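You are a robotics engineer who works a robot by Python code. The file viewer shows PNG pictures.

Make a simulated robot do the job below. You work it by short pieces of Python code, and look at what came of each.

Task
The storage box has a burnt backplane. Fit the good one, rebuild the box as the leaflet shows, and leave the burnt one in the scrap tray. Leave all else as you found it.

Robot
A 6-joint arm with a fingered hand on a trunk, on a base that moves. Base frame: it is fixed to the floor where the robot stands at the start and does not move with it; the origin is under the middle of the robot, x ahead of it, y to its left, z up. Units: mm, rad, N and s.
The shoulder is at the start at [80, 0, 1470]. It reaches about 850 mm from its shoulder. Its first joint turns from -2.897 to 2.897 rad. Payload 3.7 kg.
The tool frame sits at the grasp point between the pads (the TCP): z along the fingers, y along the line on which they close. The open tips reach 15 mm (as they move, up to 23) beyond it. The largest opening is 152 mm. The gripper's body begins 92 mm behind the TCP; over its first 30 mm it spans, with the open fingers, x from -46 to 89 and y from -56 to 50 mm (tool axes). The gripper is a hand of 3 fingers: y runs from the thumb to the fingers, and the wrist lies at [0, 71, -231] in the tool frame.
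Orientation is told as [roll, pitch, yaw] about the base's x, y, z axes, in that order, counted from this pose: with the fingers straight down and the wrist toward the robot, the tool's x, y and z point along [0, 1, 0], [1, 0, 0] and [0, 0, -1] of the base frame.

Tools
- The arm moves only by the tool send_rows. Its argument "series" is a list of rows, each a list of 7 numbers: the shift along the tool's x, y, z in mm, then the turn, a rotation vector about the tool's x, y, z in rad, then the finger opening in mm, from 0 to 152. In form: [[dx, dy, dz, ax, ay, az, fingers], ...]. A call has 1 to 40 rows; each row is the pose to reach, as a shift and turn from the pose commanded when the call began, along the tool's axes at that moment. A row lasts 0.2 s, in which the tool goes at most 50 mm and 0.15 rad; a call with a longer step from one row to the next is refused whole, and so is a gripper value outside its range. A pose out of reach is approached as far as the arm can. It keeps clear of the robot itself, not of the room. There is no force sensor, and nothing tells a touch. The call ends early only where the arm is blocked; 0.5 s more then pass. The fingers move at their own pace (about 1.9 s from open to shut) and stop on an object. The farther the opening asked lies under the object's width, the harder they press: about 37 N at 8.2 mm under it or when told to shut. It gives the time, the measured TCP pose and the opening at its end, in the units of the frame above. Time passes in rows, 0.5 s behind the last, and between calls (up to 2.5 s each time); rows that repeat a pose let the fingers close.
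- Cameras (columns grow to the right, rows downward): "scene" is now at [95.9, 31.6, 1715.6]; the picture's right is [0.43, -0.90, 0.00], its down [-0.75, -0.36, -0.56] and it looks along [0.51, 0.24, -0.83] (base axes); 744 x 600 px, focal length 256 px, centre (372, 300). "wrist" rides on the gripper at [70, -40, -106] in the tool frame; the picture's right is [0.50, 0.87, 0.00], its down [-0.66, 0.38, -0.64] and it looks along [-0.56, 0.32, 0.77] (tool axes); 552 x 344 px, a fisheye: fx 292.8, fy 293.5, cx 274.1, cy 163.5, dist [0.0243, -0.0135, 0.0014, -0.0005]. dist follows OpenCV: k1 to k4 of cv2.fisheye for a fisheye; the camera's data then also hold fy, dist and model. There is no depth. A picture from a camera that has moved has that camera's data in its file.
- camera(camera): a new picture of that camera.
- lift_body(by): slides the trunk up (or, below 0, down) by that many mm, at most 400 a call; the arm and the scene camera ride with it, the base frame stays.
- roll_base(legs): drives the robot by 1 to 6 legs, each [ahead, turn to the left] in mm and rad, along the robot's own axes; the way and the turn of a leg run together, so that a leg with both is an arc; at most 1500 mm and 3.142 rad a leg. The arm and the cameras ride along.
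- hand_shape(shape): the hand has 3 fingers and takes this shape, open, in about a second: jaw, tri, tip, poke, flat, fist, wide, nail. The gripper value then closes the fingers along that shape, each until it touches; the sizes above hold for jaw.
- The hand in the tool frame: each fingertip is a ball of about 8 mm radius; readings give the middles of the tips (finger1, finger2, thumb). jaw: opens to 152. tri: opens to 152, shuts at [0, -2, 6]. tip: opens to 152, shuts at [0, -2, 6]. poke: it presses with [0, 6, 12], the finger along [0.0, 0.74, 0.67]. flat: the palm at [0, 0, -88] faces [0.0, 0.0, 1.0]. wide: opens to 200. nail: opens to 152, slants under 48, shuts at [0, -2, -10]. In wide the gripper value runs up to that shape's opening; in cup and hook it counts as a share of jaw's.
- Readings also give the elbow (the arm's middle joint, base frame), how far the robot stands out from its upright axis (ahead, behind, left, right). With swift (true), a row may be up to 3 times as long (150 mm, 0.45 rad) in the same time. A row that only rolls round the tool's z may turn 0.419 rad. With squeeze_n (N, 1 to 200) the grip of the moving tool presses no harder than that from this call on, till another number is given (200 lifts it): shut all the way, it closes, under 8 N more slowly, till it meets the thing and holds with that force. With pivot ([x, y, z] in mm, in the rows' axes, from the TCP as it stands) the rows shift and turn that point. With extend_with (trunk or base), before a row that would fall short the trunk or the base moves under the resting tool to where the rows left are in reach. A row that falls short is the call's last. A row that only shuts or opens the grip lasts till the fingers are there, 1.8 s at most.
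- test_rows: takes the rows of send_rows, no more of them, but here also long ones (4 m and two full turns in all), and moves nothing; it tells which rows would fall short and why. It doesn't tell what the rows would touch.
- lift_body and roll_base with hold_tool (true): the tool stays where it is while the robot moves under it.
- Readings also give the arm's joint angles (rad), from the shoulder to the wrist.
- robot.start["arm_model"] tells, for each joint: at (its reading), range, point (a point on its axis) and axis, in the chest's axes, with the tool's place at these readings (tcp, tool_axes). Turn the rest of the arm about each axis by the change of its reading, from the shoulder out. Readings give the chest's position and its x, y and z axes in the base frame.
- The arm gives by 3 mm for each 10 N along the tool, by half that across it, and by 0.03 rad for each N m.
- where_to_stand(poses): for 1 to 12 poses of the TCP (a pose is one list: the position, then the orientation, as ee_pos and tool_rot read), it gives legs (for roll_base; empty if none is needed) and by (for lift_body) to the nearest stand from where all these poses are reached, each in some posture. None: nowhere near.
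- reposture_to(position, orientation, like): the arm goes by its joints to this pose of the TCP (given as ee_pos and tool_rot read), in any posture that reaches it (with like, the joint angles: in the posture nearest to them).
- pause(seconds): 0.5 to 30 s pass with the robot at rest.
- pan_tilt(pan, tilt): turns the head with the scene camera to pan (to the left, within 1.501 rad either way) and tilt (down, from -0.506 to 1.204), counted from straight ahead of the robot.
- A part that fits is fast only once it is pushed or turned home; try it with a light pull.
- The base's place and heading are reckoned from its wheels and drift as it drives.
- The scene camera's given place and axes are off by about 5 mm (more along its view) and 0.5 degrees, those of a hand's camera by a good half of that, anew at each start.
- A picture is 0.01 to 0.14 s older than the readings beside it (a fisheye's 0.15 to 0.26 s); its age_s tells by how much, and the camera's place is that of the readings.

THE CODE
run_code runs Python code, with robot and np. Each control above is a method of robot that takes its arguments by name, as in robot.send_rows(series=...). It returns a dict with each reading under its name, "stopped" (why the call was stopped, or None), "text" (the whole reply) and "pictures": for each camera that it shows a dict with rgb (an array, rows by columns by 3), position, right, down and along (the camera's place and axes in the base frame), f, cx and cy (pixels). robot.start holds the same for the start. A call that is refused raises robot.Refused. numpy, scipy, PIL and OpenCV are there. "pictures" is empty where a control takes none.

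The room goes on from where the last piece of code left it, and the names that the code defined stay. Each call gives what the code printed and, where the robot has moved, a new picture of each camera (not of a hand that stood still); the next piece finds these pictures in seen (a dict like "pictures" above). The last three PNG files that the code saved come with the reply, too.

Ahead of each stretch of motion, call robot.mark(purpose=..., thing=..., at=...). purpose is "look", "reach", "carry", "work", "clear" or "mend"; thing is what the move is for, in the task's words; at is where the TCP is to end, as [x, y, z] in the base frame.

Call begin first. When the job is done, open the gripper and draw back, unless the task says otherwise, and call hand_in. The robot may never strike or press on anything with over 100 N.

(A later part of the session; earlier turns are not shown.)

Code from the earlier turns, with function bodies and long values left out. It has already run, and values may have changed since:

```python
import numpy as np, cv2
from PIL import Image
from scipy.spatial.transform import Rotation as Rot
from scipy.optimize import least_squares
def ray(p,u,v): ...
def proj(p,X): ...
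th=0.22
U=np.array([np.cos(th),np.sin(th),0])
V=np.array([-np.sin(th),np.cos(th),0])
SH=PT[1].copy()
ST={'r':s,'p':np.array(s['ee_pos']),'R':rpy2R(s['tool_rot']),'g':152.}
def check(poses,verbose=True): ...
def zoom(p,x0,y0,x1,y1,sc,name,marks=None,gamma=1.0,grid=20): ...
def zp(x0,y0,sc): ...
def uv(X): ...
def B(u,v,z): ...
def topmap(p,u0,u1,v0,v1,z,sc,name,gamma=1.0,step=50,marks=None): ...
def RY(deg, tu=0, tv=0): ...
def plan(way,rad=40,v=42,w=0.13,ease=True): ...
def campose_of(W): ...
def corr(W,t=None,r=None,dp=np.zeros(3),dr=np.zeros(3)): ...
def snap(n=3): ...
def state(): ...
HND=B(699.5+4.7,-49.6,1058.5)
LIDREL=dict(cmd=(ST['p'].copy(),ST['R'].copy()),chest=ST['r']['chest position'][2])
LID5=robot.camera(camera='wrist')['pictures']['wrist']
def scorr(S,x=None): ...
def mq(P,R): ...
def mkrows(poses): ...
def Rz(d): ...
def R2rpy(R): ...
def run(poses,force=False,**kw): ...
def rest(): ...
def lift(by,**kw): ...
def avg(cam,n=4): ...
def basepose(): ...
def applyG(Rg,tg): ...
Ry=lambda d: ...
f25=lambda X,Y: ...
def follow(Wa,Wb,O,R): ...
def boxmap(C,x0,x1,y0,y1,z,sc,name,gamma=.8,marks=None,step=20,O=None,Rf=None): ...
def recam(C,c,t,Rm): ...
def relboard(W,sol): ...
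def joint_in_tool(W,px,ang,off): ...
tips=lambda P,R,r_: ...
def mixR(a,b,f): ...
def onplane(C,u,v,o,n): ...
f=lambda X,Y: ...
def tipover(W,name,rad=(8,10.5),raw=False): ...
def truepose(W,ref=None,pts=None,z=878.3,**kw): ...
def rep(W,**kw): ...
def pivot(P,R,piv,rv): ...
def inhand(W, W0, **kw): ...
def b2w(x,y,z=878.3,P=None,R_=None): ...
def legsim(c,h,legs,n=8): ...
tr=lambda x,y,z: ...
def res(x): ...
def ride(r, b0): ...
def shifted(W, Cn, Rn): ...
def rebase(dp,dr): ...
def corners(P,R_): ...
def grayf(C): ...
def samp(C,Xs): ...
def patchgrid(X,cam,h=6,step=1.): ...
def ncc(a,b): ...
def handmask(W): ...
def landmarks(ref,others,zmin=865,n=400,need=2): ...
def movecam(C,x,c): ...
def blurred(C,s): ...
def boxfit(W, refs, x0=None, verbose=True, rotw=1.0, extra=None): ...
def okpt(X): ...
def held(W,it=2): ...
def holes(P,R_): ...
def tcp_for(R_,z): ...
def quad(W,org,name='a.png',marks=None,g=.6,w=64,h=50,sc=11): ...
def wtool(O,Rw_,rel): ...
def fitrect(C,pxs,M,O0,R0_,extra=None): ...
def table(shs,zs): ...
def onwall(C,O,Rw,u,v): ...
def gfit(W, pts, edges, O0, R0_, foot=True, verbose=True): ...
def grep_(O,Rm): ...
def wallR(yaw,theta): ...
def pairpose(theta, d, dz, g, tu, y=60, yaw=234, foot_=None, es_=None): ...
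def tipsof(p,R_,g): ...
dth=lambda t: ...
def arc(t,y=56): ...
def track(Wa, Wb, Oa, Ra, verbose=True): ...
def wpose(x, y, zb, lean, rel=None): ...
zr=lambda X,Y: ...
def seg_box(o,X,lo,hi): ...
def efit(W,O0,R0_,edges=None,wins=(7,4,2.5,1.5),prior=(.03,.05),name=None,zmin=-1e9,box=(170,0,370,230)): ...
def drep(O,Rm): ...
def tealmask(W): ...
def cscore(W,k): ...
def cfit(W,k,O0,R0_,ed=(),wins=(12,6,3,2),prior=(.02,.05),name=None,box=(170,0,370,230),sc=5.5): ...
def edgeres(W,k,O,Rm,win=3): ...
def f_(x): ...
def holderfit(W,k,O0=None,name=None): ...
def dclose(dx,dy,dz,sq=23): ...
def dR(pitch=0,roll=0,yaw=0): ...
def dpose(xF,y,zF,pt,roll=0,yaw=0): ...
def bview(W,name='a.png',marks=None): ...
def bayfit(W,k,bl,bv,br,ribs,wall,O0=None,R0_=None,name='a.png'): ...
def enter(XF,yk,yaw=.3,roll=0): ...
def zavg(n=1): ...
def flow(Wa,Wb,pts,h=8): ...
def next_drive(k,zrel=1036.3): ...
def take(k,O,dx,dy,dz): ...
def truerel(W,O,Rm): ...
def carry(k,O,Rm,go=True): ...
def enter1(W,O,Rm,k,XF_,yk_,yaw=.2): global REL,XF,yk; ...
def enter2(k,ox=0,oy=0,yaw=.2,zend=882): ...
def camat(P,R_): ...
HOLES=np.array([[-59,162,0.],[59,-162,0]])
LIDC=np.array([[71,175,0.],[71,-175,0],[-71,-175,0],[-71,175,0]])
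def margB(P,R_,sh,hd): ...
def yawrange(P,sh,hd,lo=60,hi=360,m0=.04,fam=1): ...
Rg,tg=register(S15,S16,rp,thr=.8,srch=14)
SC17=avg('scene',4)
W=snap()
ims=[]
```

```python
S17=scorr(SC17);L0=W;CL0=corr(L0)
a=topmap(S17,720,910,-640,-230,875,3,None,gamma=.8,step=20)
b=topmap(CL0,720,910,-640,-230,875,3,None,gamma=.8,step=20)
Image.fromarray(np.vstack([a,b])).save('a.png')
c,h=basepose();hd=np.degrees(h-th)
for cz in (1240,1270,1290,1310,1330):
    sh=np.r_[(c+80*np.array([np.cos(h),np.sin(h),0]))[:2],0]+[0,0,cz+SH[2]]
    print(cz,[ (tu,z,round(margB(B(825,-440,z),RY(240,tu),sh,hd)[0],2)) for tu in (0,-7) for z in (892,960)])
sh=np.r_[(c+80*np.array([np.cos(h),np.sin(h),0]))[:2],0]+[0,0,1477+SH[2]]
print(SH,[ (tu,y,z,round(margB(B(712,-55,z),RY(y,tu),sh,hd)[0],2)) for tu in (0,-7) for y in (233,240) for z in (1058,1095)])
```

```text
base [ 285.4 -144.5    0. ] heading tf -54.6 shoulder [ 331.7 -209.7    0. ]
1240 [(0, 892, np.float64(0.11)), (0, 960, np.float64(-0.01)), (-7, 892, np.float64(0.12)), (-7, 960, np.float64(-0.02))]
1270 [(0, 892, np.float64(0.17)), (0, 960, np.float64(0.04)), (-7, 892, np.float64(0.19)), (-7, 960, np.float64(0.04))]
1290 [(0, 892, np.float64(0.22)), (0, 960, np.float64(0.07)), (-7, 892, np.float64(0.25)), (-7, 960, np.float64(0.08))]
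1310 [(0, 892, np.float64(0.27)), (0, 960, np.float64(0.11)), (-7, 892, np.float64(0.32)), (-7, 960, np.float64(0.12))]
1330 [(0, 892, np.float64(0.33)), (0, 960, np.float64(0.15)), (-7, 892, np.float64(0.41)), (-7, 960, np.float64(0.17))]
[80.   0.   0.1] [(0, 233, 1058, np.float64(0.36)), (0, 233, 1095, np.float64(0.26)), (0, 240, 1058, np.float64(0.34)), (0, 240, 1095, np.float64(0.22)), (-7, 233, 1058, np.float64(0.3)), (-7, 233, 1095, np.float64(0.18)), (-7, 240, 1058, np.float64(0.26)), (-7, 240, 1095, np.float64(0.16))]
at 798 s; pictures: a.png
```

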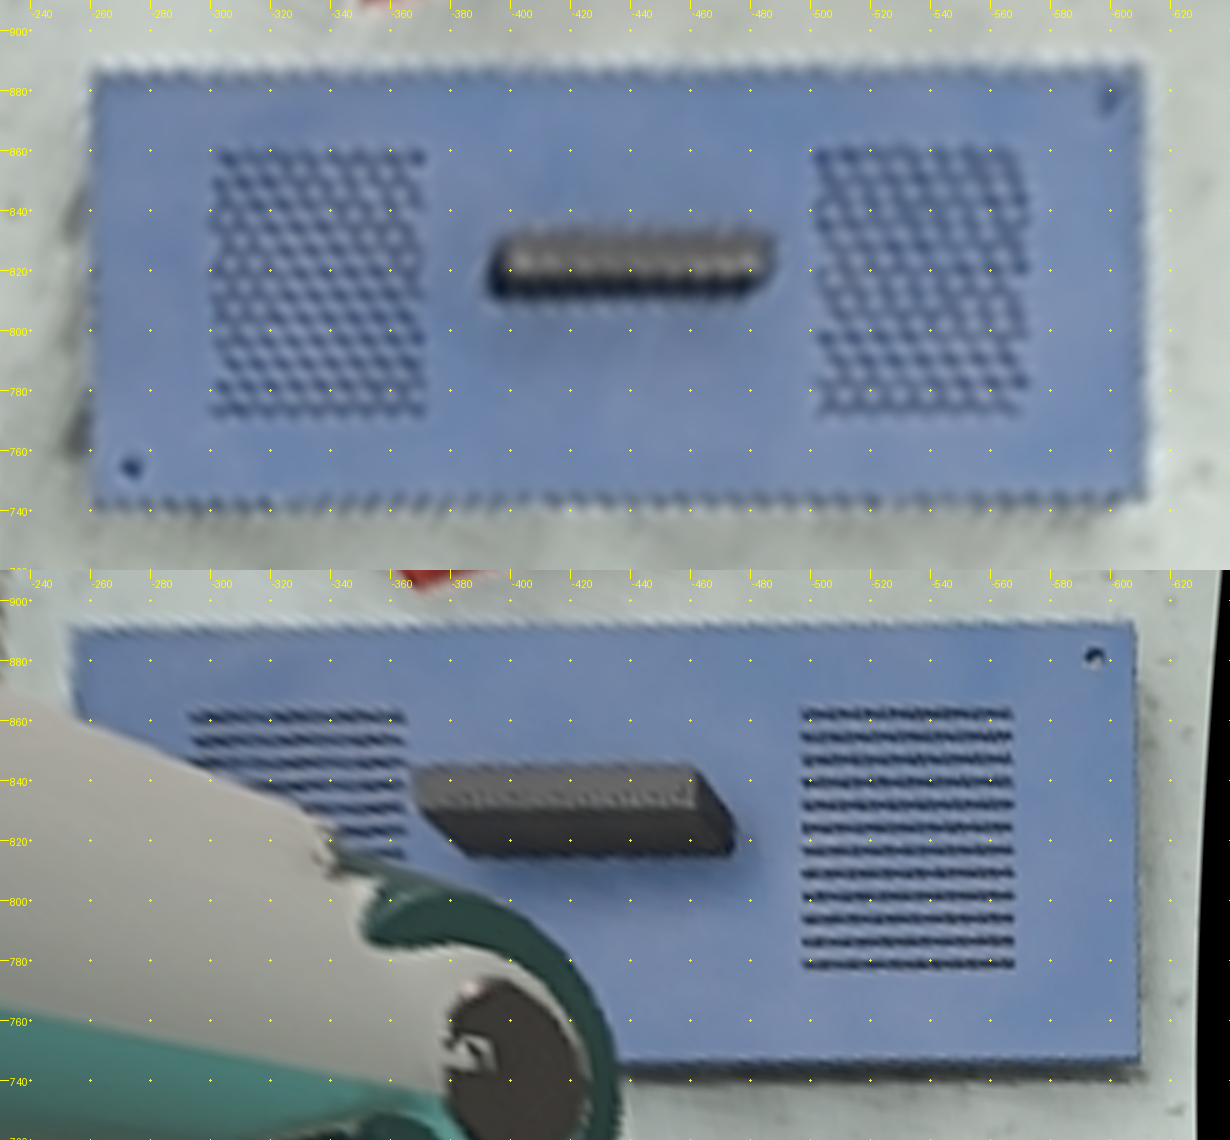

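```python
poses=plan([(B(826,-440,1132),RY(240,-7),44.)])
print(check(poses))
print([mq(p,R_) for p,R_,g in poses])
for cz in (1290,1300,1310):
    sh=np.r_[(c+80*np.array([np.cos(h),np.sin(h),0]))[:2],0]+[0,0,cz+SH[2]]
    print(cz,margB(B(826,-440,890),RY(240,-7),sh,hd))
t_=robot.test_rows(series=mkrows(poses));print(t_['text'])
```

```text
rows 13 margin 0.051 max dq 0.16 bad [] q end [-0.42  1.01  0.    0.85  0.68 -1.89  1.8 ]
True
[(np.float64(0.19), 4), (np.float64(0.16), 4), (np.float64(0.13), 4), (np.float64(0.11), 4), (np.float64(0.09), 4), (np.float64(0.07), 4), (np.float64(0.06), 4), (np.float64(0.05), 4), (np.float64(0.05), 4), (np.float64(0.06), 4), (np.float64(0.07), 4), (np.float64(0.1), 4), (np.float64(0.12), 4)]
1290 (np.float64(0.26072744778719903), array([-0.414,  0.986,  0.   ,  0.689,  0.647, -1.746,  1.687]))
1300 (np.float64(0.294266365798487), array([-0.414,  0.989,  0.   ,  0.644,  0.643, -1.713,  1.661]))
1310 (np.float64(0.33164045242849327), array([-0.414,  0.997,  0.   ,  0.589,  0.64 , -1.675,  1.633]))
every row is in reach
fingertips at the last pose, as now bent (base frame): [[918.0, -274.0, 1123.0], [869.0, -257.0, 1129.0], [908.0, -223.0, 1123.0]]
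at 798 s; pictures: scene, wrist
```

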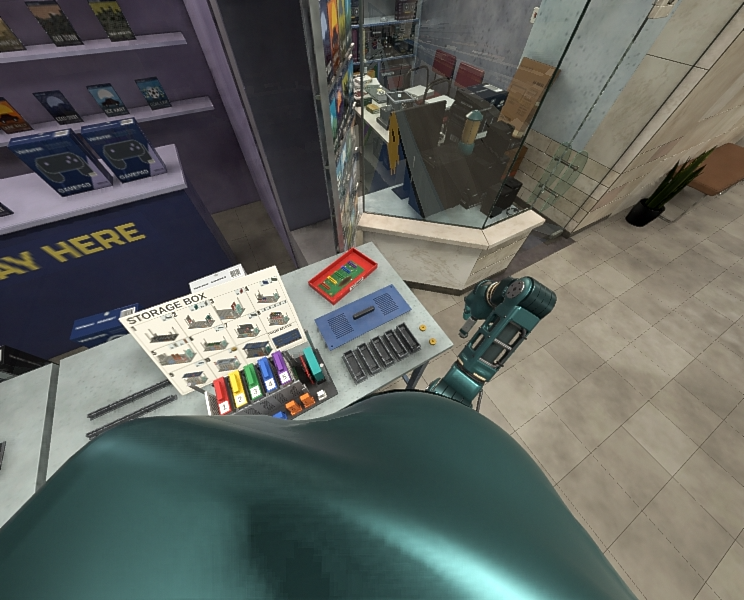

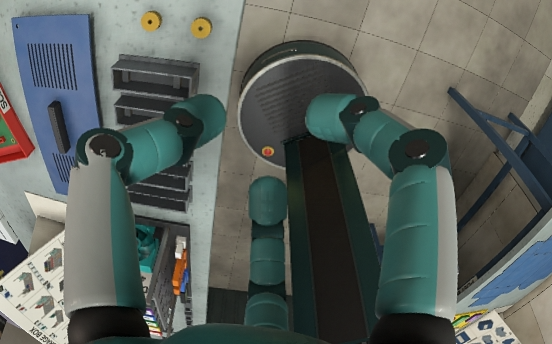

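```python
robot.mark(purpose='reach',thing='lid',at=list(B(826,-440,892)))
poses=plan([(B(826,-440,1120),RY(240,-7),44.)])
r=run(poses)
r=lift(-187);rest();state()
L1_=snap(4);CL1=corr(L1_)
Image.fromarray(L1_['rgb']).resize((1104,688),Image.BICUBIC).save('a.png')
topmap(CL1,720,910,-640,-230,876,3,'b.png',gamma=.8,step=20);
```

```text
rows 13 margin 0.069 max dq 0.17 bad [] q end [-0.42  1.    0.    0.82  0.67 -1.86  1.78]
{'stopped': None, 't': 800.9, 'finger_gap': 43.2, 'joint angles': [-0.417, 1.014, 0.0, 0.785, 0.66, -1.847, 1.778], 'robot x, y, heading': [307.5, -76.9, -0.738]} chest z 1478.0
meas-cmd uv [-0.1 -1.5 -0.2] [-0.002  0.01  -0.01 ]
lift None -185.8 [-651.0, 189.0]
tcp [ 825.5 -441.5  931.5] cmd [ 826. -440.  933.] rot err [-0.002  0.01  -0.012] gap 43.2 [[26.0, 14.6, 6.0], [-26.2, 15.3, 6.1], [-0.2, -29.7, 6.3]]
at 804 s; pictures: scene, wrist, a.png, b.png
```

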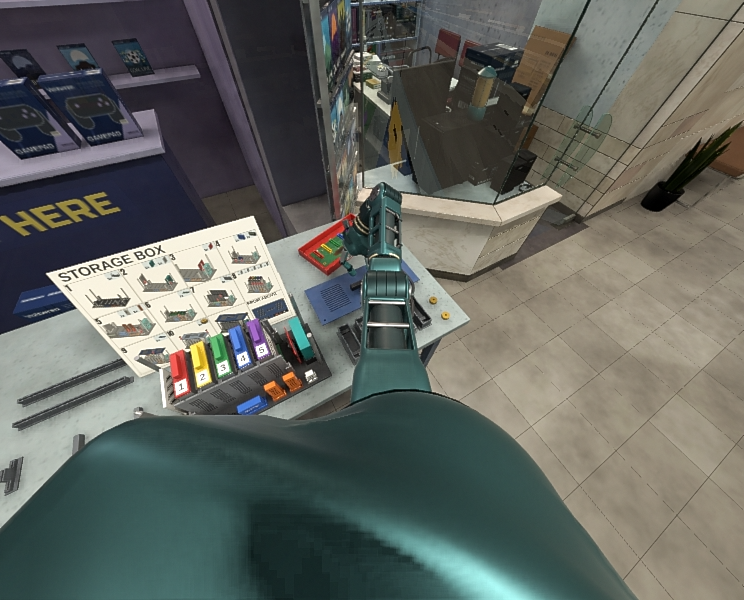

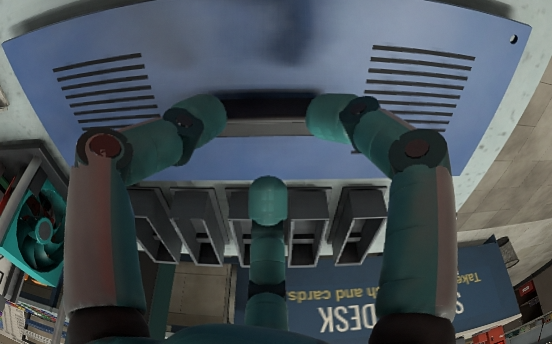

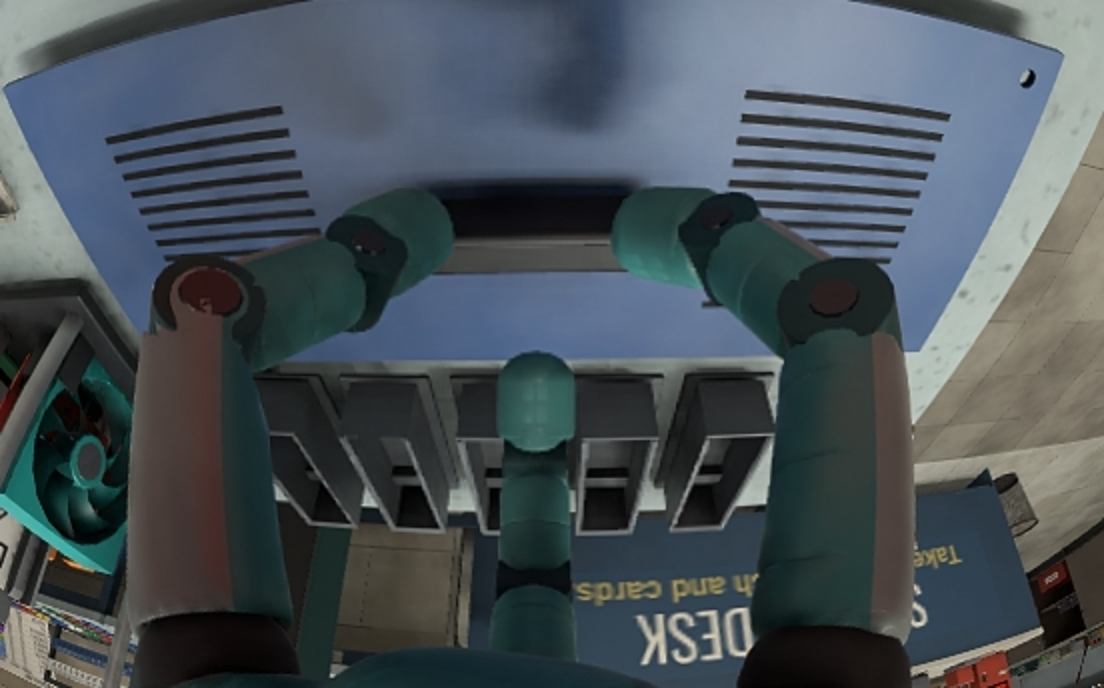

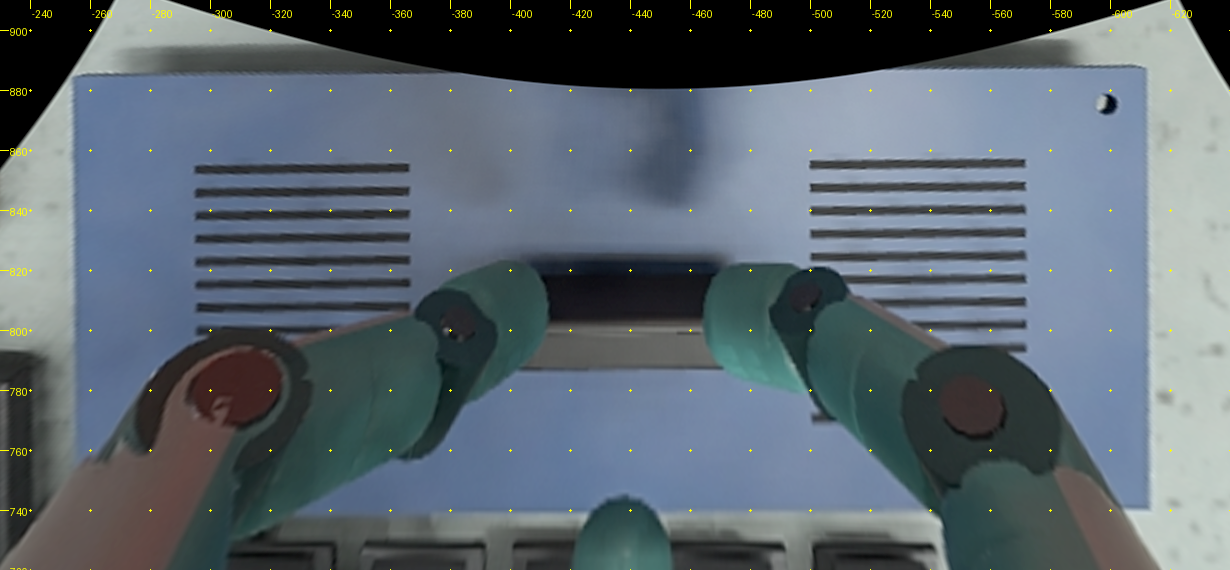

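```python
from scipy.ndimage import map_coordinates as mc_
LP=dict(y0=65.5,y1=135.5,pitch=7.5,hw=71.,hl=175.)
def fingermask(W):
    m=tealmask(W).copy()
    return m
def lidobs(W,C,O,Rl,occ,rng=3.):
    g=W['rgb'].astype(float);gb=g[...,2];blue=(g[...,2]-g[...,0])/(g.sum(2)+30)
    tr=lambda M:O+np.atleast_2d(M)@Rl.T;obs=[]
    def prof(img,M,d,ts):
        px=proj(C,tr(np.array(M)+np.outer(ts,d)))
        if px[:,0].min()<1 or px[:,0].max()>550 or px[:,1].min()<1 or px[:,1].max()>342: return None,None
        if occ[np.round(px[:,1]).astype(int),np.round(px[:,0]).astype(int)].any(): return None,None
        return mc_(img,[px[:,1],px[:,0]],order=1),px
    for s in (1,-1):
        for k in range(12):
            x=(k-5.5)*LP['pitch']
            for y in np.linspace(LP['y0']+6,LP['y1']-6,6):
                ts=np.linspace(-3.7,3.7,31);ps=[prof(gb,[x,s*y+dy,0],[1,0,0],ts)[0] for dy in (-3,-1.5,0,1.5,3)]
                if any(p is None for p in ps): continue
                p=np.mean(ps,0);bg=np.linspace(p[:2].mean(),p[-2:].mean(),31);w=np.clip(1-p/bg-.08,0,None)
                if w.max()<.15: continue
                t=(w*ts).sum()/w.sum();obs.append(('sl',np.array([x,s*y,0]),np.array([1.,0,0]),proj(C,tr([x+t,s*y,0]))[0],(k,s)))
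            for e,y in (('y0',LP['y0']),('y1',LP['y1'])):
                ts=np.linspace(-rng-1.5,rng+1.5,41);p,px=prof(gb,[x,s*y,0],[0,s,0],ts)
                if p is None: continue
                a,b=p[:5].mean(),p[-5:].mean()
                if abs(a-b)<.2*max(a,b): continue
                t=ts[0]+((p-b)/(a-b)).mean()*(ts[-1]-ts[0]);obs.append((e,np.array([x,s*y,0]),np.array([0,s,0.]),proj(C,tr([x,s*(y+t),0]))[0],(k,s)))
    for e,Ms,d in [('hl',[[x,s*LP['hl'],0] for x in np.arange(-66,67,6)],[0,s,0]) for s in (1,-1)]+[('hw',[[s*LP['hw'],y,0] for y in np.arange(-168,169,8)],[s,0,0]) for s in (1,-1)]:
        for M in Ms:
            ts=np.linspace(-rng-1.5,rng+1.5,41);p,px=prof(blue,M,d,ts)
            if p is None: continue
            q=[prof(g[...,c_],M,d,ts)[0] for c_ in range(3)];q=np.array(q).T;a,b=q[:5].mean(0),q[-5:].mean(0)
            if p[:5].mean()<.06 or np.linalg.norm(a-b)<30: continue
            f=(q-b)@(a-b)/((a-b)@(a-b))
            if np.abs(f[:9]-1).max()>.25 or np.abs(f[-9:]).max()>.25: continue
            t=ts[0]+np.clip(f,0,1).mean()*(ts[-1]-ts[0]);obs.append((e,np.array(M,float),np.array(d,float),proj(C,tr(np.array(M)+t*np.array(d)))[0],None))
    return obs
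def lidres(C,obs,O,Rl):
    M=np.array([o[1] for o in obs]);d=np.array([o[2] for o in obs]);q=np.array([o[3] for o in obs]);e=np.cross([0,0,1.],d)
    a=proj(C,O+M@Rl.T);t=proj(C,O+(M+e)@Rl.T)-a;t/=np.linalg.norm(t,axis=1)[:,None];n=np.c_[-t[:,1],t[:,0]];n*=np.sign(((proj(C,O+(M+d)@Rl.T)-a)*n).sum(1))[:,None]
    return ((q-a)*n).sum(1)
def lidfit(W,O,Rl,occ,C=None,it=4,name=None,verbose=True):
    C=corr(W) if C is None else C
    for i in range(it):
        obs=lidobs(W,C,O,Rl,occ)
        so=least_squares(lambda x:lidres(C,obs,O+x[:3],Rot.from_rotvec(x[3:]/100).as_matrix()@Rl),np.zeros(6),loss='soft_l1',f_scale=.2)
        O,Rl=O+so.x[:3],Rot.from_rotvec(so.x[3:]/100).as_matrix()@Rl
    if verbose:
        print('lid',uv(O),'roll(+V end up),pitch(front up),yaw',np.degrees(Rot.from_matrix(RTF.T@Rl).as_rotvec()).round(2),'n',len(obs),'rms',np.sqrt(np.mean(so.fun**2)).round(2),{k:(sum(o[0]==k for o in obs),round(float(np.median([f for f,o in zip(so.fun,obs) if o[0]==k] or [0])),2)) for k in ('sl','y0','y1','hl','hw')})
    if name: zoom(W,0,0,552,344,2.6,name,marks=[o[3] for o in obs]+list(proj(C,O+HOLES@Rl.T)),grid=0)
    return O,Rl,obs
RTF=np.stack([U,V,[0,0,1.]],1)
def polymask(ps):
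    m=np.zeros((344,552),np.uint8)
    for p in ps: cv2.fillPoly(m,[np.array(p,np.int32)],1)
    return m>0
occ1=polymask([[(62,344),(68,160),(76,128),(120,124),(160,108),(200,88),(235,90),(320,88),(380,92),(390,104),(420,124),(452,136),(460,344)]])
O,Rl,obs=lidfit(L1_,B(814,-433.5,879),RTF@Rz(.35),occ1,name='a.png');OL1,RL1=O,Rl
```

```text
lid [ 814.8 -433.9  879.4] roll(+V end up),pitch(front up),yaw [-0.05  0.09  0.46] n 161 rms 0.73 {'sl': (75, -0.08), 'y0': (10, -0.38), 'y1': (16, -0.19), 'hl': (40, 0.03), 'hw': (20, 1.85)}
at 804 s; pictures: a.png
```

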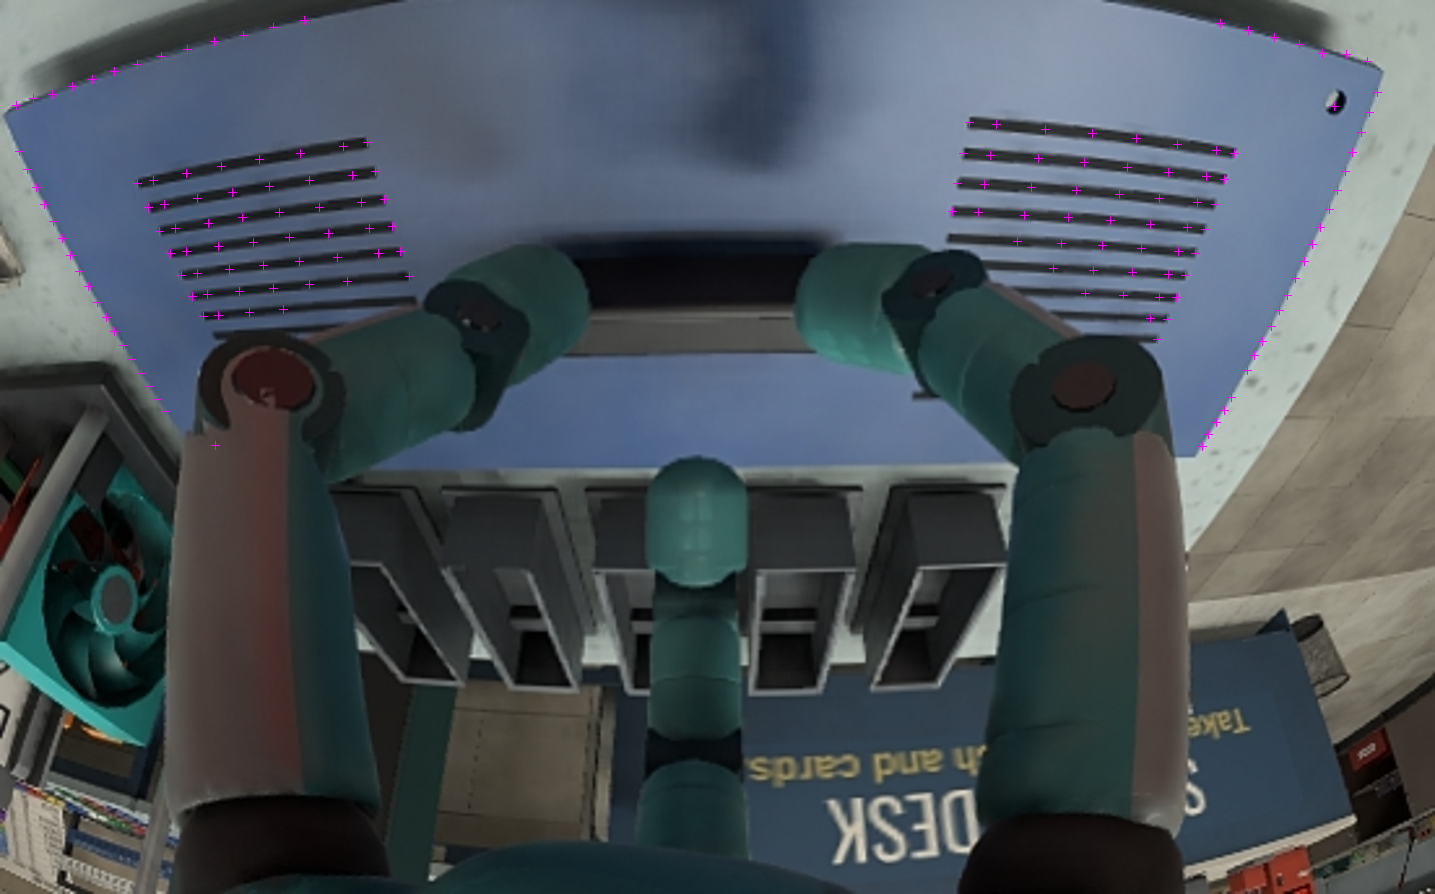

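```python
occ1=polymask([[(62,344),(68,160),(76,128),(120,124),(160,108),(200,88),(235,90),(235,140),(195,165),(150,182),(150,344)],[(300,90),(380,92),(390,104),(420,124),(452,136),(460,344),(375,344),(385,185),(345,160),(300,140)],[(244,170),(292,170),(292,344),(244,344)]])
occ0=polymask([[(60,344),(66,165),(76,126),(120,122),(160,104),(200,88),(235,90),(235,344)]])
LP['hw']=72.
for it in range(3):
    O,Rl,obs=lidfit(L1_,O,Rl,occ1,name='a.png')
    ds={}
    for o in obs:
        X=ray(CL1,*o[3]);n=Rl[:,2];P_=CL1['position']+X*((O-CL1['position'])@n)/(X@n);m=Rl.T@(P_-O)
        key=o[0]+('' if o[0]!='hw' else str(int(o[2][0])))+('' if o[0] not in('y0','y1','hl') else str(int(o[2][1])))
        ds.setdefault(key,[]).append((m@o[2]) if o[0]!='sl' else m[0]/((o[4][0]-5.5)) if abs(o[4][0]-5.5)>2 else np.nan)
    print({k:round(float(np.nanmedian(v)),2) for k,v in ds.items()})
    LP['y0']=np.median(ds['y01']+ds['y0-1']);LP['y1']=np.median(ds['y11']+ds['y1-1']);LP['pitch']=np.nanmedian(ds['sl']);LP['hw']=(np.median(ds['hw1'])+np.median(ds['hw-1']))/2
print(LP)
OL1,RL1=O,Rl
O0_,R0l,obs0=lidfit(L0,B(817,-433,879),RTF@Rz(.4),occ0,name='b.png',it=6)
boxmap(CL1,45,80,-182,-140,OL1[2],16,'c.png',O=OL1,Rf=RL1,step=5);
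```

```text
lid [ 814.8 -433.8  879.3] roll(+V end up),pitch(front up),yaw [-0.06 -0.03  0.47] n 173 rms 0.32 {'sl': (75, -0.05), 'y0': (10, -0.38), 'y1': (16, -0.18), 'hl': (40, 0.06), 'hw': (32, 0.3)}
{'sl': 7.49, 'y11': 135.42, 'y01': 65.29, 'y1-1': 135.26, 'y0-1': 65.22, 'hl1': 175.08, 'hl-1': 175.12, 'hw1': 72.24, 'hw-1': 71.8}
lid [ 814.8 -433.8  879.4] roll(+V end up),pitch(front up),yaw [-0.07 -0.05  0.47] n 174 rms 0.29 {'sl': (75, -0.05), 'y0': (10, -0.07), 'y1': (16, -0.05), 'hl': (40, -0.0), 'hw': (33, 0.22)}
{'sl': 7.49, 'y11': 135.33, 'y01': 65.22, 'y1-1': 135.21, 'y0-1': 65.22, 'hl1': 174.99, 'hl-1': 175.05, 'hw1': 72.19, 'hw-1': 71.88}
lid [ 814.9 -433.8  879.4] roll(+V end up),pitch(front up),yaw [-0.07 -0.05  0.47] n 174 rms 0.28 {'sl': (75, -0.05), 'y0': (10, -0.02), 'y1': (16, -0.01), 'hl': (40, -0.01), 'hw': (33, 0.16)}
{'sl': 7.48, 'y11': 135.31, 'y01': 65.21, 'y1-1': 135.19, 'y0-1': 65.21, 'hl1': 174.97, 'hl-1': 175.03, 'hw1': 72.16, 'hw-1': 71.89}
{'y0': np.float64(65.20799074677389), 'y1': np.float64(135.28773456158166), 'pitch': np.float64(7.481309809899312), 'hw': np.float64(72.0258193505359), 'hl': 175.0}
lid [ 813.1 -436.5  882.5] roll(+V end up),pitch(front up),yaw [-0.26  0.66  0.14] n 206 rms 0.26 {'sl': (87, 0.06), 'y0': (17, 0.13), 'y1': (13, -0.44), 'hl': (26, 0.07), 'hw': (63, -0.05)}
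at 804 s; pictures: a.png, b.png, c.png
```

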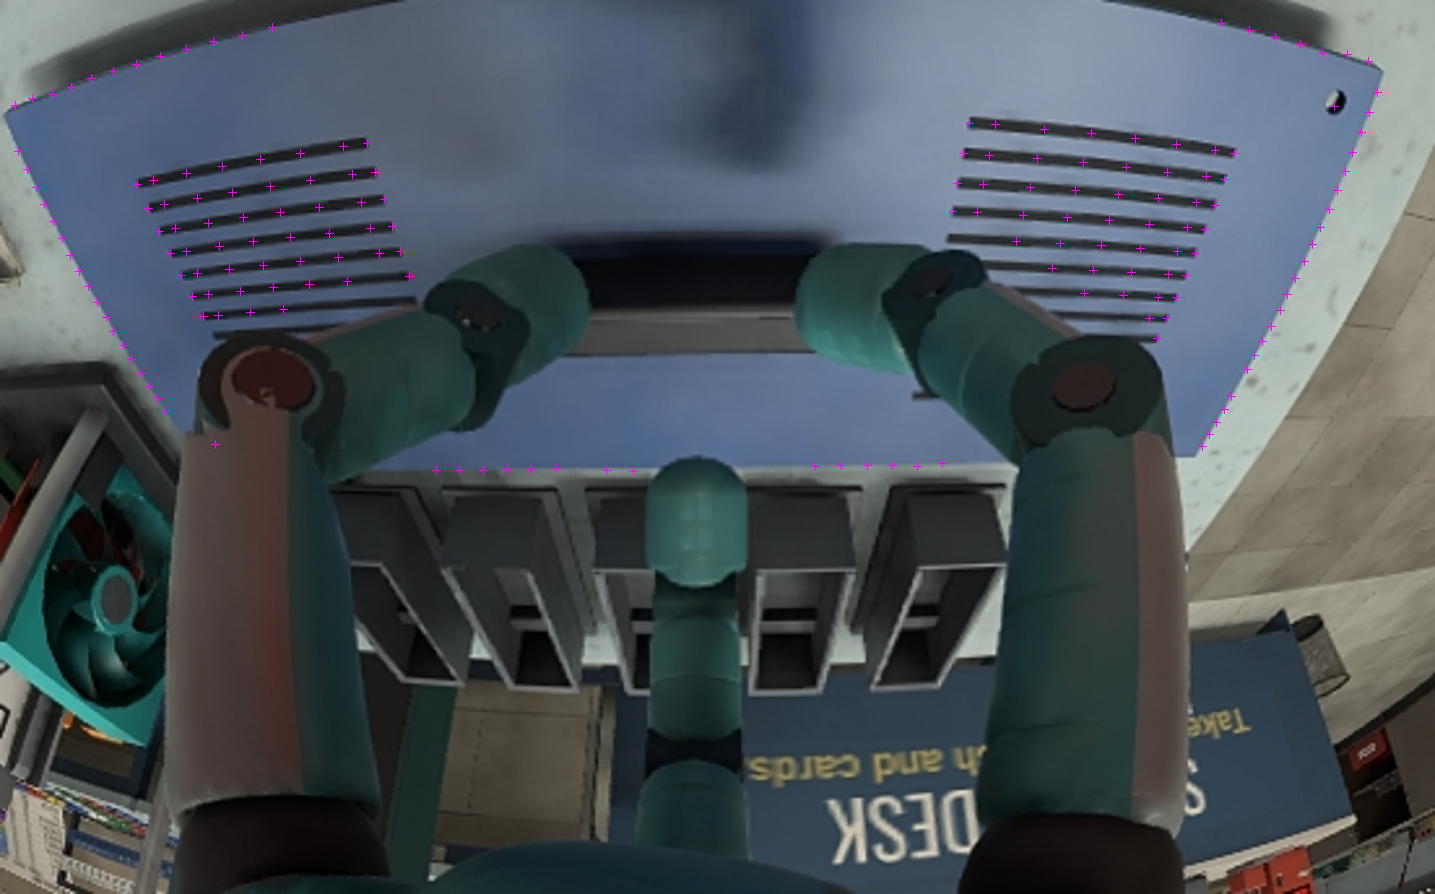

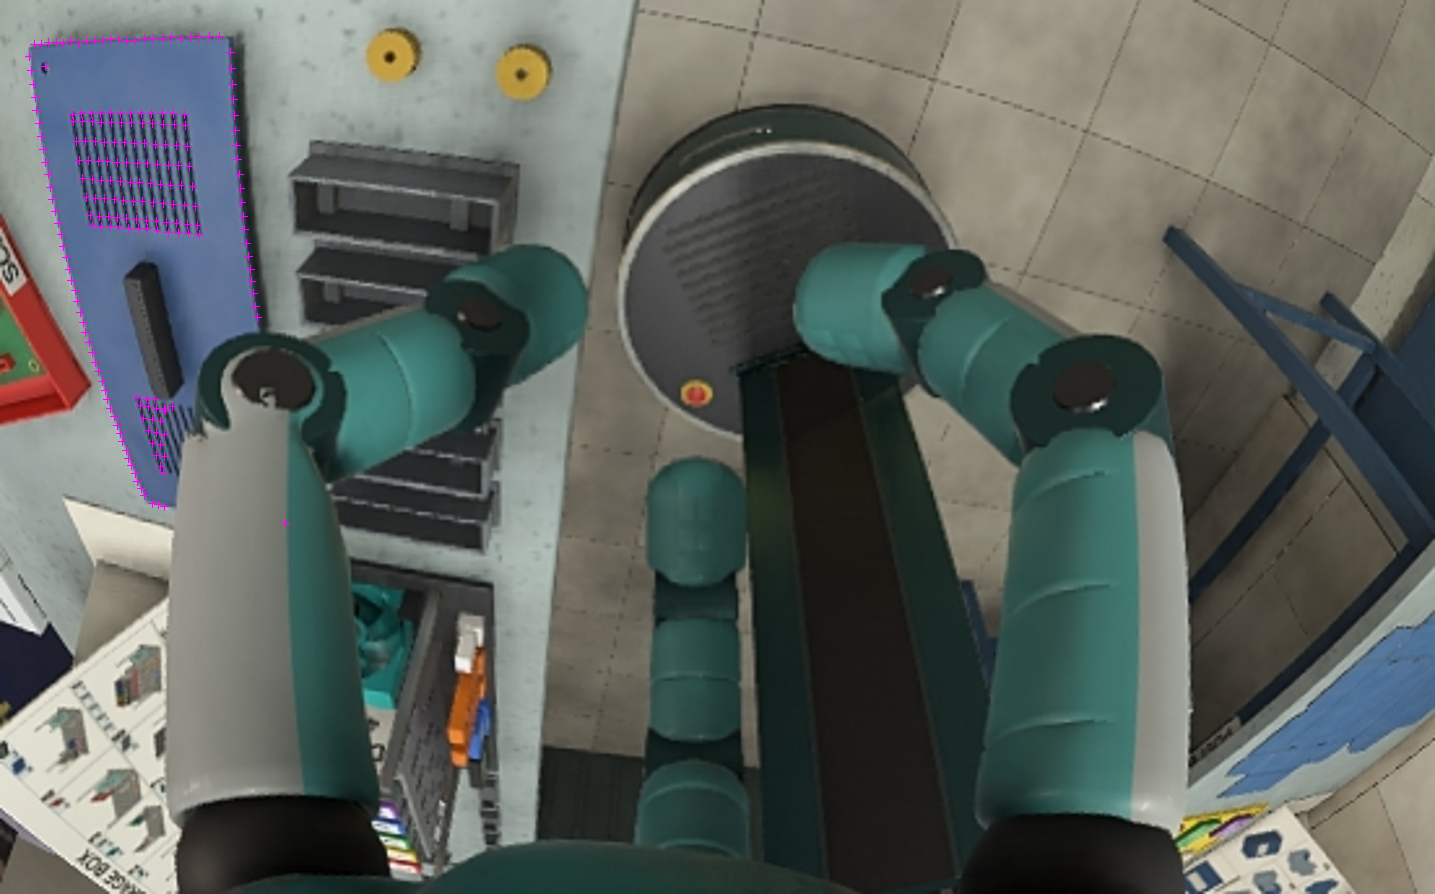

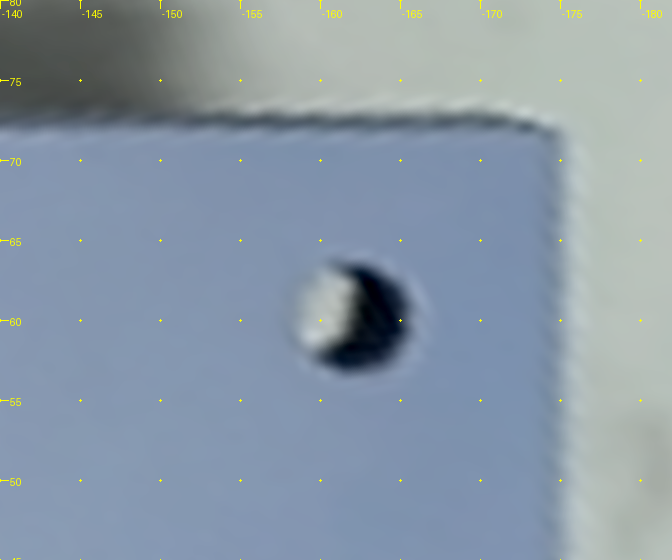

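```python
HOLES=np.array([[-60.1,162,0],[60.1,-162,0]])
def colprof(W,u,v0,v1): 
    g=W['rgb'].astype(float)[v0:v1,u-12:u+12].mean(1);return g
print(uv(CL1['position']))
g_=colprof(L1_,268,88,142)
for i,x in enumerate(g_): print(88+i,x.round(0),end=' | ')
print()
for n in ['LID0','LID2','LID5']:
    w=globals()[n];Cw=corr(w);p,R_=campose_of(w)
    occ=polymask([[(62,344),(74,170),(112,140),(170,140),(205,115),(210,45),(255,45),(310,95),(365,100),(420,130),(435,170),(455,344)]])
    O_=p+B(-6,0,-17);R__=RTF
    if n=='LID2': R__=RTF@Ry(-7.5)
    O_,R__,ob=lidfit(w,O_,R__,occ,it=8,name='a.png' if n=='LID0' else 'b.png' if n=='LID2' else 'c.png')
    print(n,'tcp-lid',uv(p-O_))
```

```text
[ 923.  -445.8 1026. ]
88 [61. 70. 86.] | 89 [42. 49. 59.] | 90 [39. 44. 51.] | 91 [30. 35. 42.] | 92 [19. 25. 33.] | 93 [12. 18. 27.] | 94 [11. 17. 26.] | 95 [11. 17. 26.] | 96 [10. 15. 24.] | 97 [ 9. 13. 21.] | 98 [ 9. 11. 18.] | 99 [ 8. 10. 14.] | 100 [ 9.  9. 13.] | 101 [10. 10. 13.] | 102 [10. 10. 14.] | 103 [10. 10. 14.] | 104 [11. 11. 15.] | 105 [12. 11. 15.] | 106 [13. 12. 17.] | 107 [13. 12. 17.] | 108 [14. 13. 18.] | 109 [15. 14. 18.] | 110 [15. 14. 19.] | 111 [16. 15. 19.] | 112 [16. 15. 19.] | 113 [17. 16. 20.] | 114 [15. 14. 18.] | 115 [17. 16. 19.] | 116 [21. 19. 22.] | 117 [31. 28. 29.] | 118 [49. 46. 46.] | 119 [57. 56. 54.] | 120 [83. 83. 81.] | 121 [93. 93. 90.] | 122 [81. 82. 79.] | 123 [88. 89. 86.] | 124 [80. 80. 78.] | 125 [76. 77. 75.] | 126 [77. 78. 75.] | 127 [77. 78. 75.] | 128 [77. 78. 75.] | 129 [77. 78. 75.] | 130 [76. 77. 75.] | 131 [76. 77. 75.] | 132 [76. 77. 75.] | 133 [77. 78. 76.] | 134 [69. 71. 72.] | 135 [63. 68. 75.] | 136 [ 82.  92. 108.] | 137 [ 91. 105. 129.] | 138 [ 92. 108. 136.] | 139 [ 90. 106. 135.] | 140 [ 90. 106. 135.] | 141 [ 89. 106. 135.]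 | 
lid [ 730.   -90.2 1106.7] roll(+V end up),pitch(front up),yaw [ 73.59  35.74 -17.28] n 3 rms 0.0 {'sl': (1, 0.0), 'y0': (0, 0.0), 'y1': (0, 0.0), 'hl': (0, 0.0), 'hw': (2, -0.0)}
LID0 tcp-lid [-24.   41.2 -48.7]
lid [ 705.   54. 1134.] roll(+V end up),pitch(front up),yaw [-1.98 41.62  0.81] n 6 rms 0.08 {'sl': (0, 0.0), 'y0': (0, 0.0), 'y1': (0, 0.0), 'hl': (0, 0.0), 'hw': (6, -0.0)}
LID2 tcp-lid [  -1.7 -104.   -38.8]
Traceback (most recent call last):
  File "code382", line 13, in <module>
    O_,R__,ob=lidfit(w,O_,R__,occ,it=8,name='a.png' if n=='LID0' else 'b.png' if n=='LID2' else 'c.png')
              ~~~~~~^^^^^^^^^^^^^^^^^^^^^^^^^^^^^^^^^^^^^^^^^^^^^^^^^^^^^^^^^^^^^^^^^^^^^^^^^^^^^^^^^^^^
  File "code380", line 47, in lidfit
    so=least_squares(lambda x:lidres(C,obs,O+x[:3],Rot.from_rotvec(x[3:]/100).as_matrix()@Rl),np.zeros(6),loss='soft_l1',f_scale=.2)
  File "code380", line 47, in <lambda>
    so=least_squares(lambda x:lidres(C,obs,O+x[:3],Rot.from_rotvec(x[3:]/100).as_matrix()@Rl),np.zeros(6),loss='soft_l1',f_scale=.2)
                              ~~~~~~^^^^^^^^^^^^^^^^^^^^^^^^^^^^^^^^^^^^^^^^^^^^^^^^^^^^^^^^^
  File "code380", line 40, in lidres
    M=np.array([o[1] for o in obs]);d=np.array([o[2] for o in obs]);q=np.array([o[3] for o in obs]);e=np.cross([0,0,1.],d)
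                                                                                                      ~~~~~~~~^^^^^^^^^^^^
ValueError: incompatible dimensions for cross product
(dimension must be 2 or 3)
at 804 s; pictures: a.png, b.png
```

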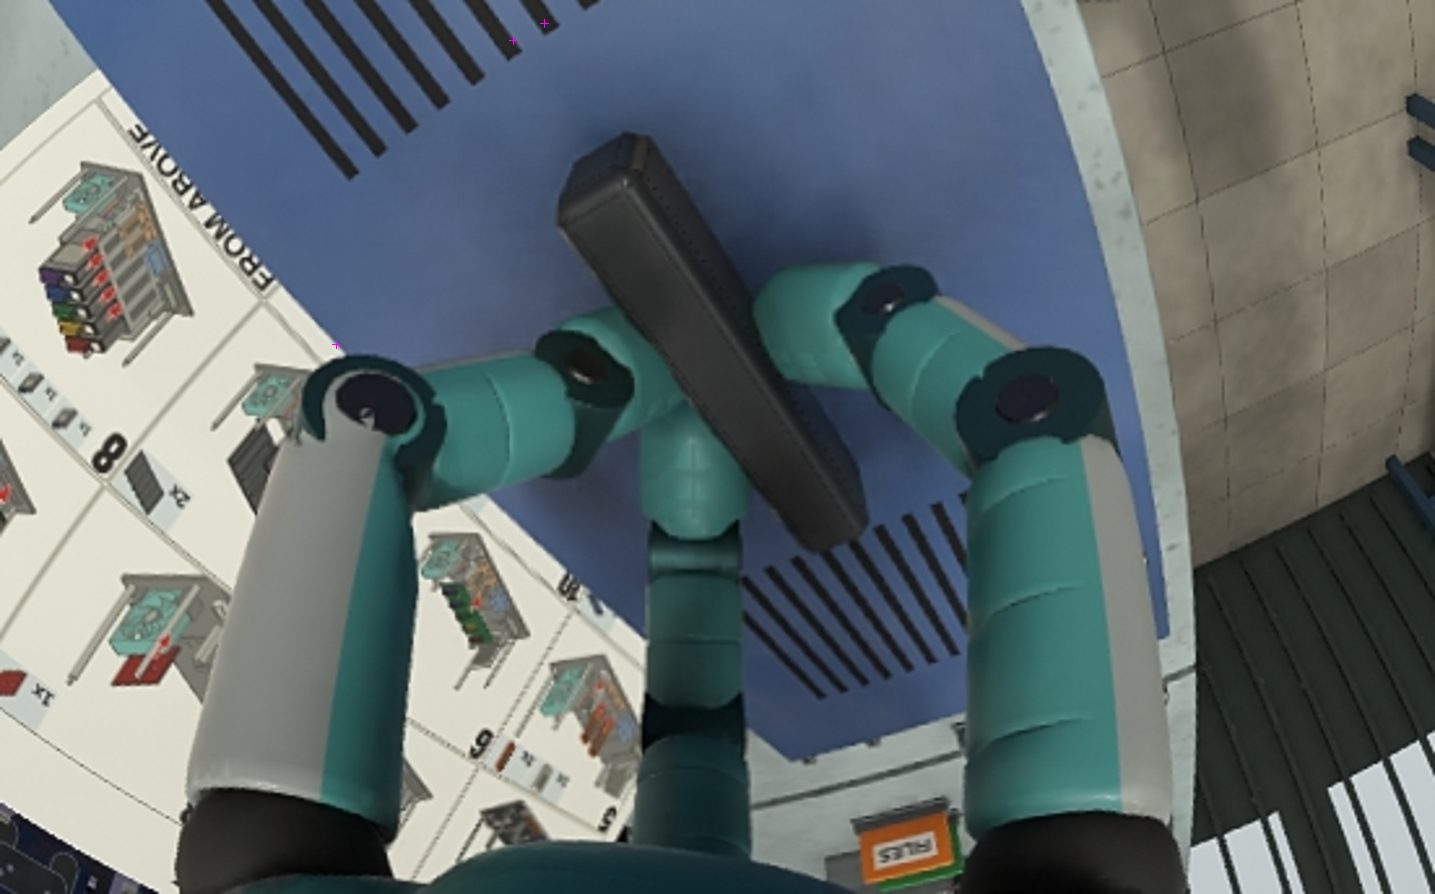

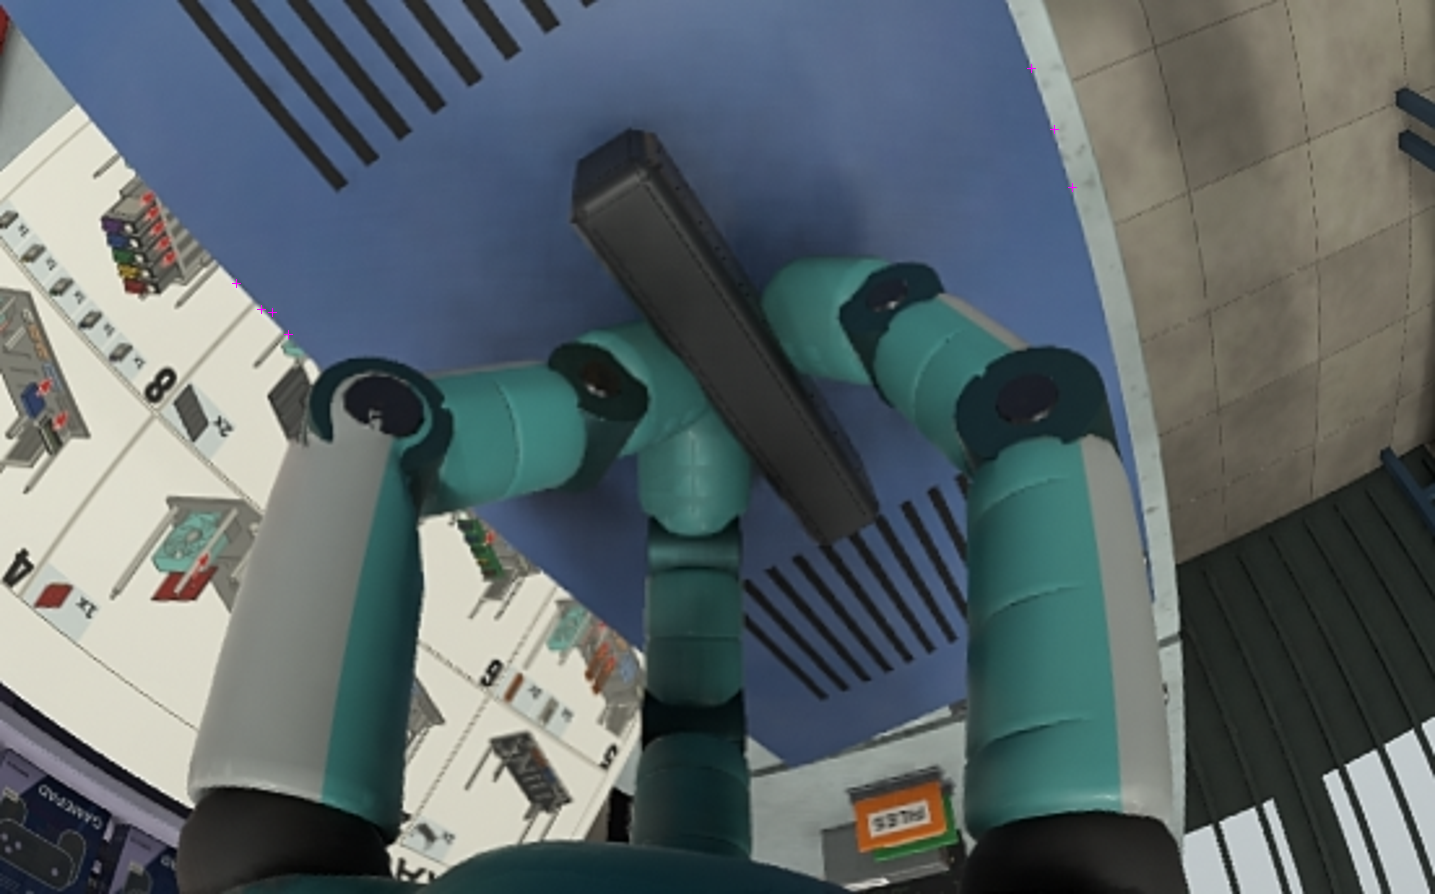

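```python
z26=zp(0,0,2.6)
occ=polymask([[(62,344),(74,170),(112,140),(170,140),(205,115),(210,45),(255,45),(310,95),(365,100),(420,130),(435,170),(455,344),(368,344),(368,180),(335,160),(335,205),(310,215),(290,200),(290,344)]])
xs=lambda k:(k-5.5)*7.48
for n,px in [('LID0',[(353,178),(443,104),(550,28),(790,762),(823,698),(1170,636)]),('LID2',[(342,187),(439,110),(553,29),(790,766),(824,697)])]:
    w=globals()[n];Cw=corr(w);p,R_=campose_of(w)
    M=np.array([[xs(11),-65.2,0],[xs(8),-65.2,0],[xs(5),-65.2,0],[72,175,0],[xs(11),135.3,0],[-72,175,0]])[:len(px)]
    O_,R__,f_=fitrect(Cw,np.array([z26(*q) for q in px]),M,p+B(-6,0,-17),RTF);print(f_.round(1),uv(O_))
    O_,R__,ob=lidfit(w,O_,R__,occ,it=3,name='a.png' if n=='LID0' else 'b.png')
    print(n,'tcp-lid',uv(p-O_))
    if n=='LID0':O00,R00,p00=O_,R__,p
w=LID5;p,R_=campose_of(w)
O_,R__,ob=lidfit(w,O00+p-p00,R00,occ,it=5,name='c.png');print('tcp-lid',uv(p-O_))
# handle from the present picture
for v_,x_ in ((98.5,6),(118.5,6),(135.5,-6)):
    d=ray(CL1,268,v_);P_=CL1['position']+d*((OL1+x_*RL1[:,0]-CL1['position'])@RL1[:,0])/(d@RL1[:,0]);print(v_,(RL1.T@(P_-OL1)).round(1))
```

```text
[-0.4 -1.  -0.1  0.3  0.2  0.6  0.1  0.1  0.4  0.  -0.1 -0.1] [ 697.3  -49.3 1041.5]
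lid [ 697.5  -48.9 1040.9] roll(+V end up),pitch(front up),yaw [-0.02  0.38 -0.35] n 100 rms 0.19 {'sl': (45, 0.05), 'y0': (11, -0.02), 'y1': (6, -0.09), 'hl': (9, -0.01), 'hw': (29, -0.04)}
LID0 tcp-lid [ 8.5 -0.1 17.1]
[-0.1  0.   0.1 -0.2 -0.   0.2  0.1 -0.  -0.   0. ] [ 694.2  -50.3 1078.5]
lid [ 694.4  -50.3 1077.5] roll(+V end up),pitch(front up),yaw [-1.71 -7.14 -0.22] n 85 rms 0.2 {'sl': (47, 0.05), 'y0': (10, -0.08), 'y1': (6, -0.1), 'hl': (4, -0.03), 'hw': (18, -0.11)}
LID2 tcp-lid [ 8.9  0.3 17.7]
lid [ 810.4 -433.3  877. ] roll(+V end up),pitch(front up),yaw [0.06 0.28 0.26] n 99 rms 0.34 {'sl': (48, 0.04), 'y0': (10, -0.07), 'y1': (6, 0.03), 'hl': (10, -0.05), 'hw': (25, -0.08)}
tcp-lid [10.2  0.2 17.2]
98.5 [ 6.  -6.9  0.7]
118.5 [ 6.  -7.2 19.9]
135.5 [-6.  -6.8 20.7]
at 804 s; pictures: a.png, b.png, c.png
```

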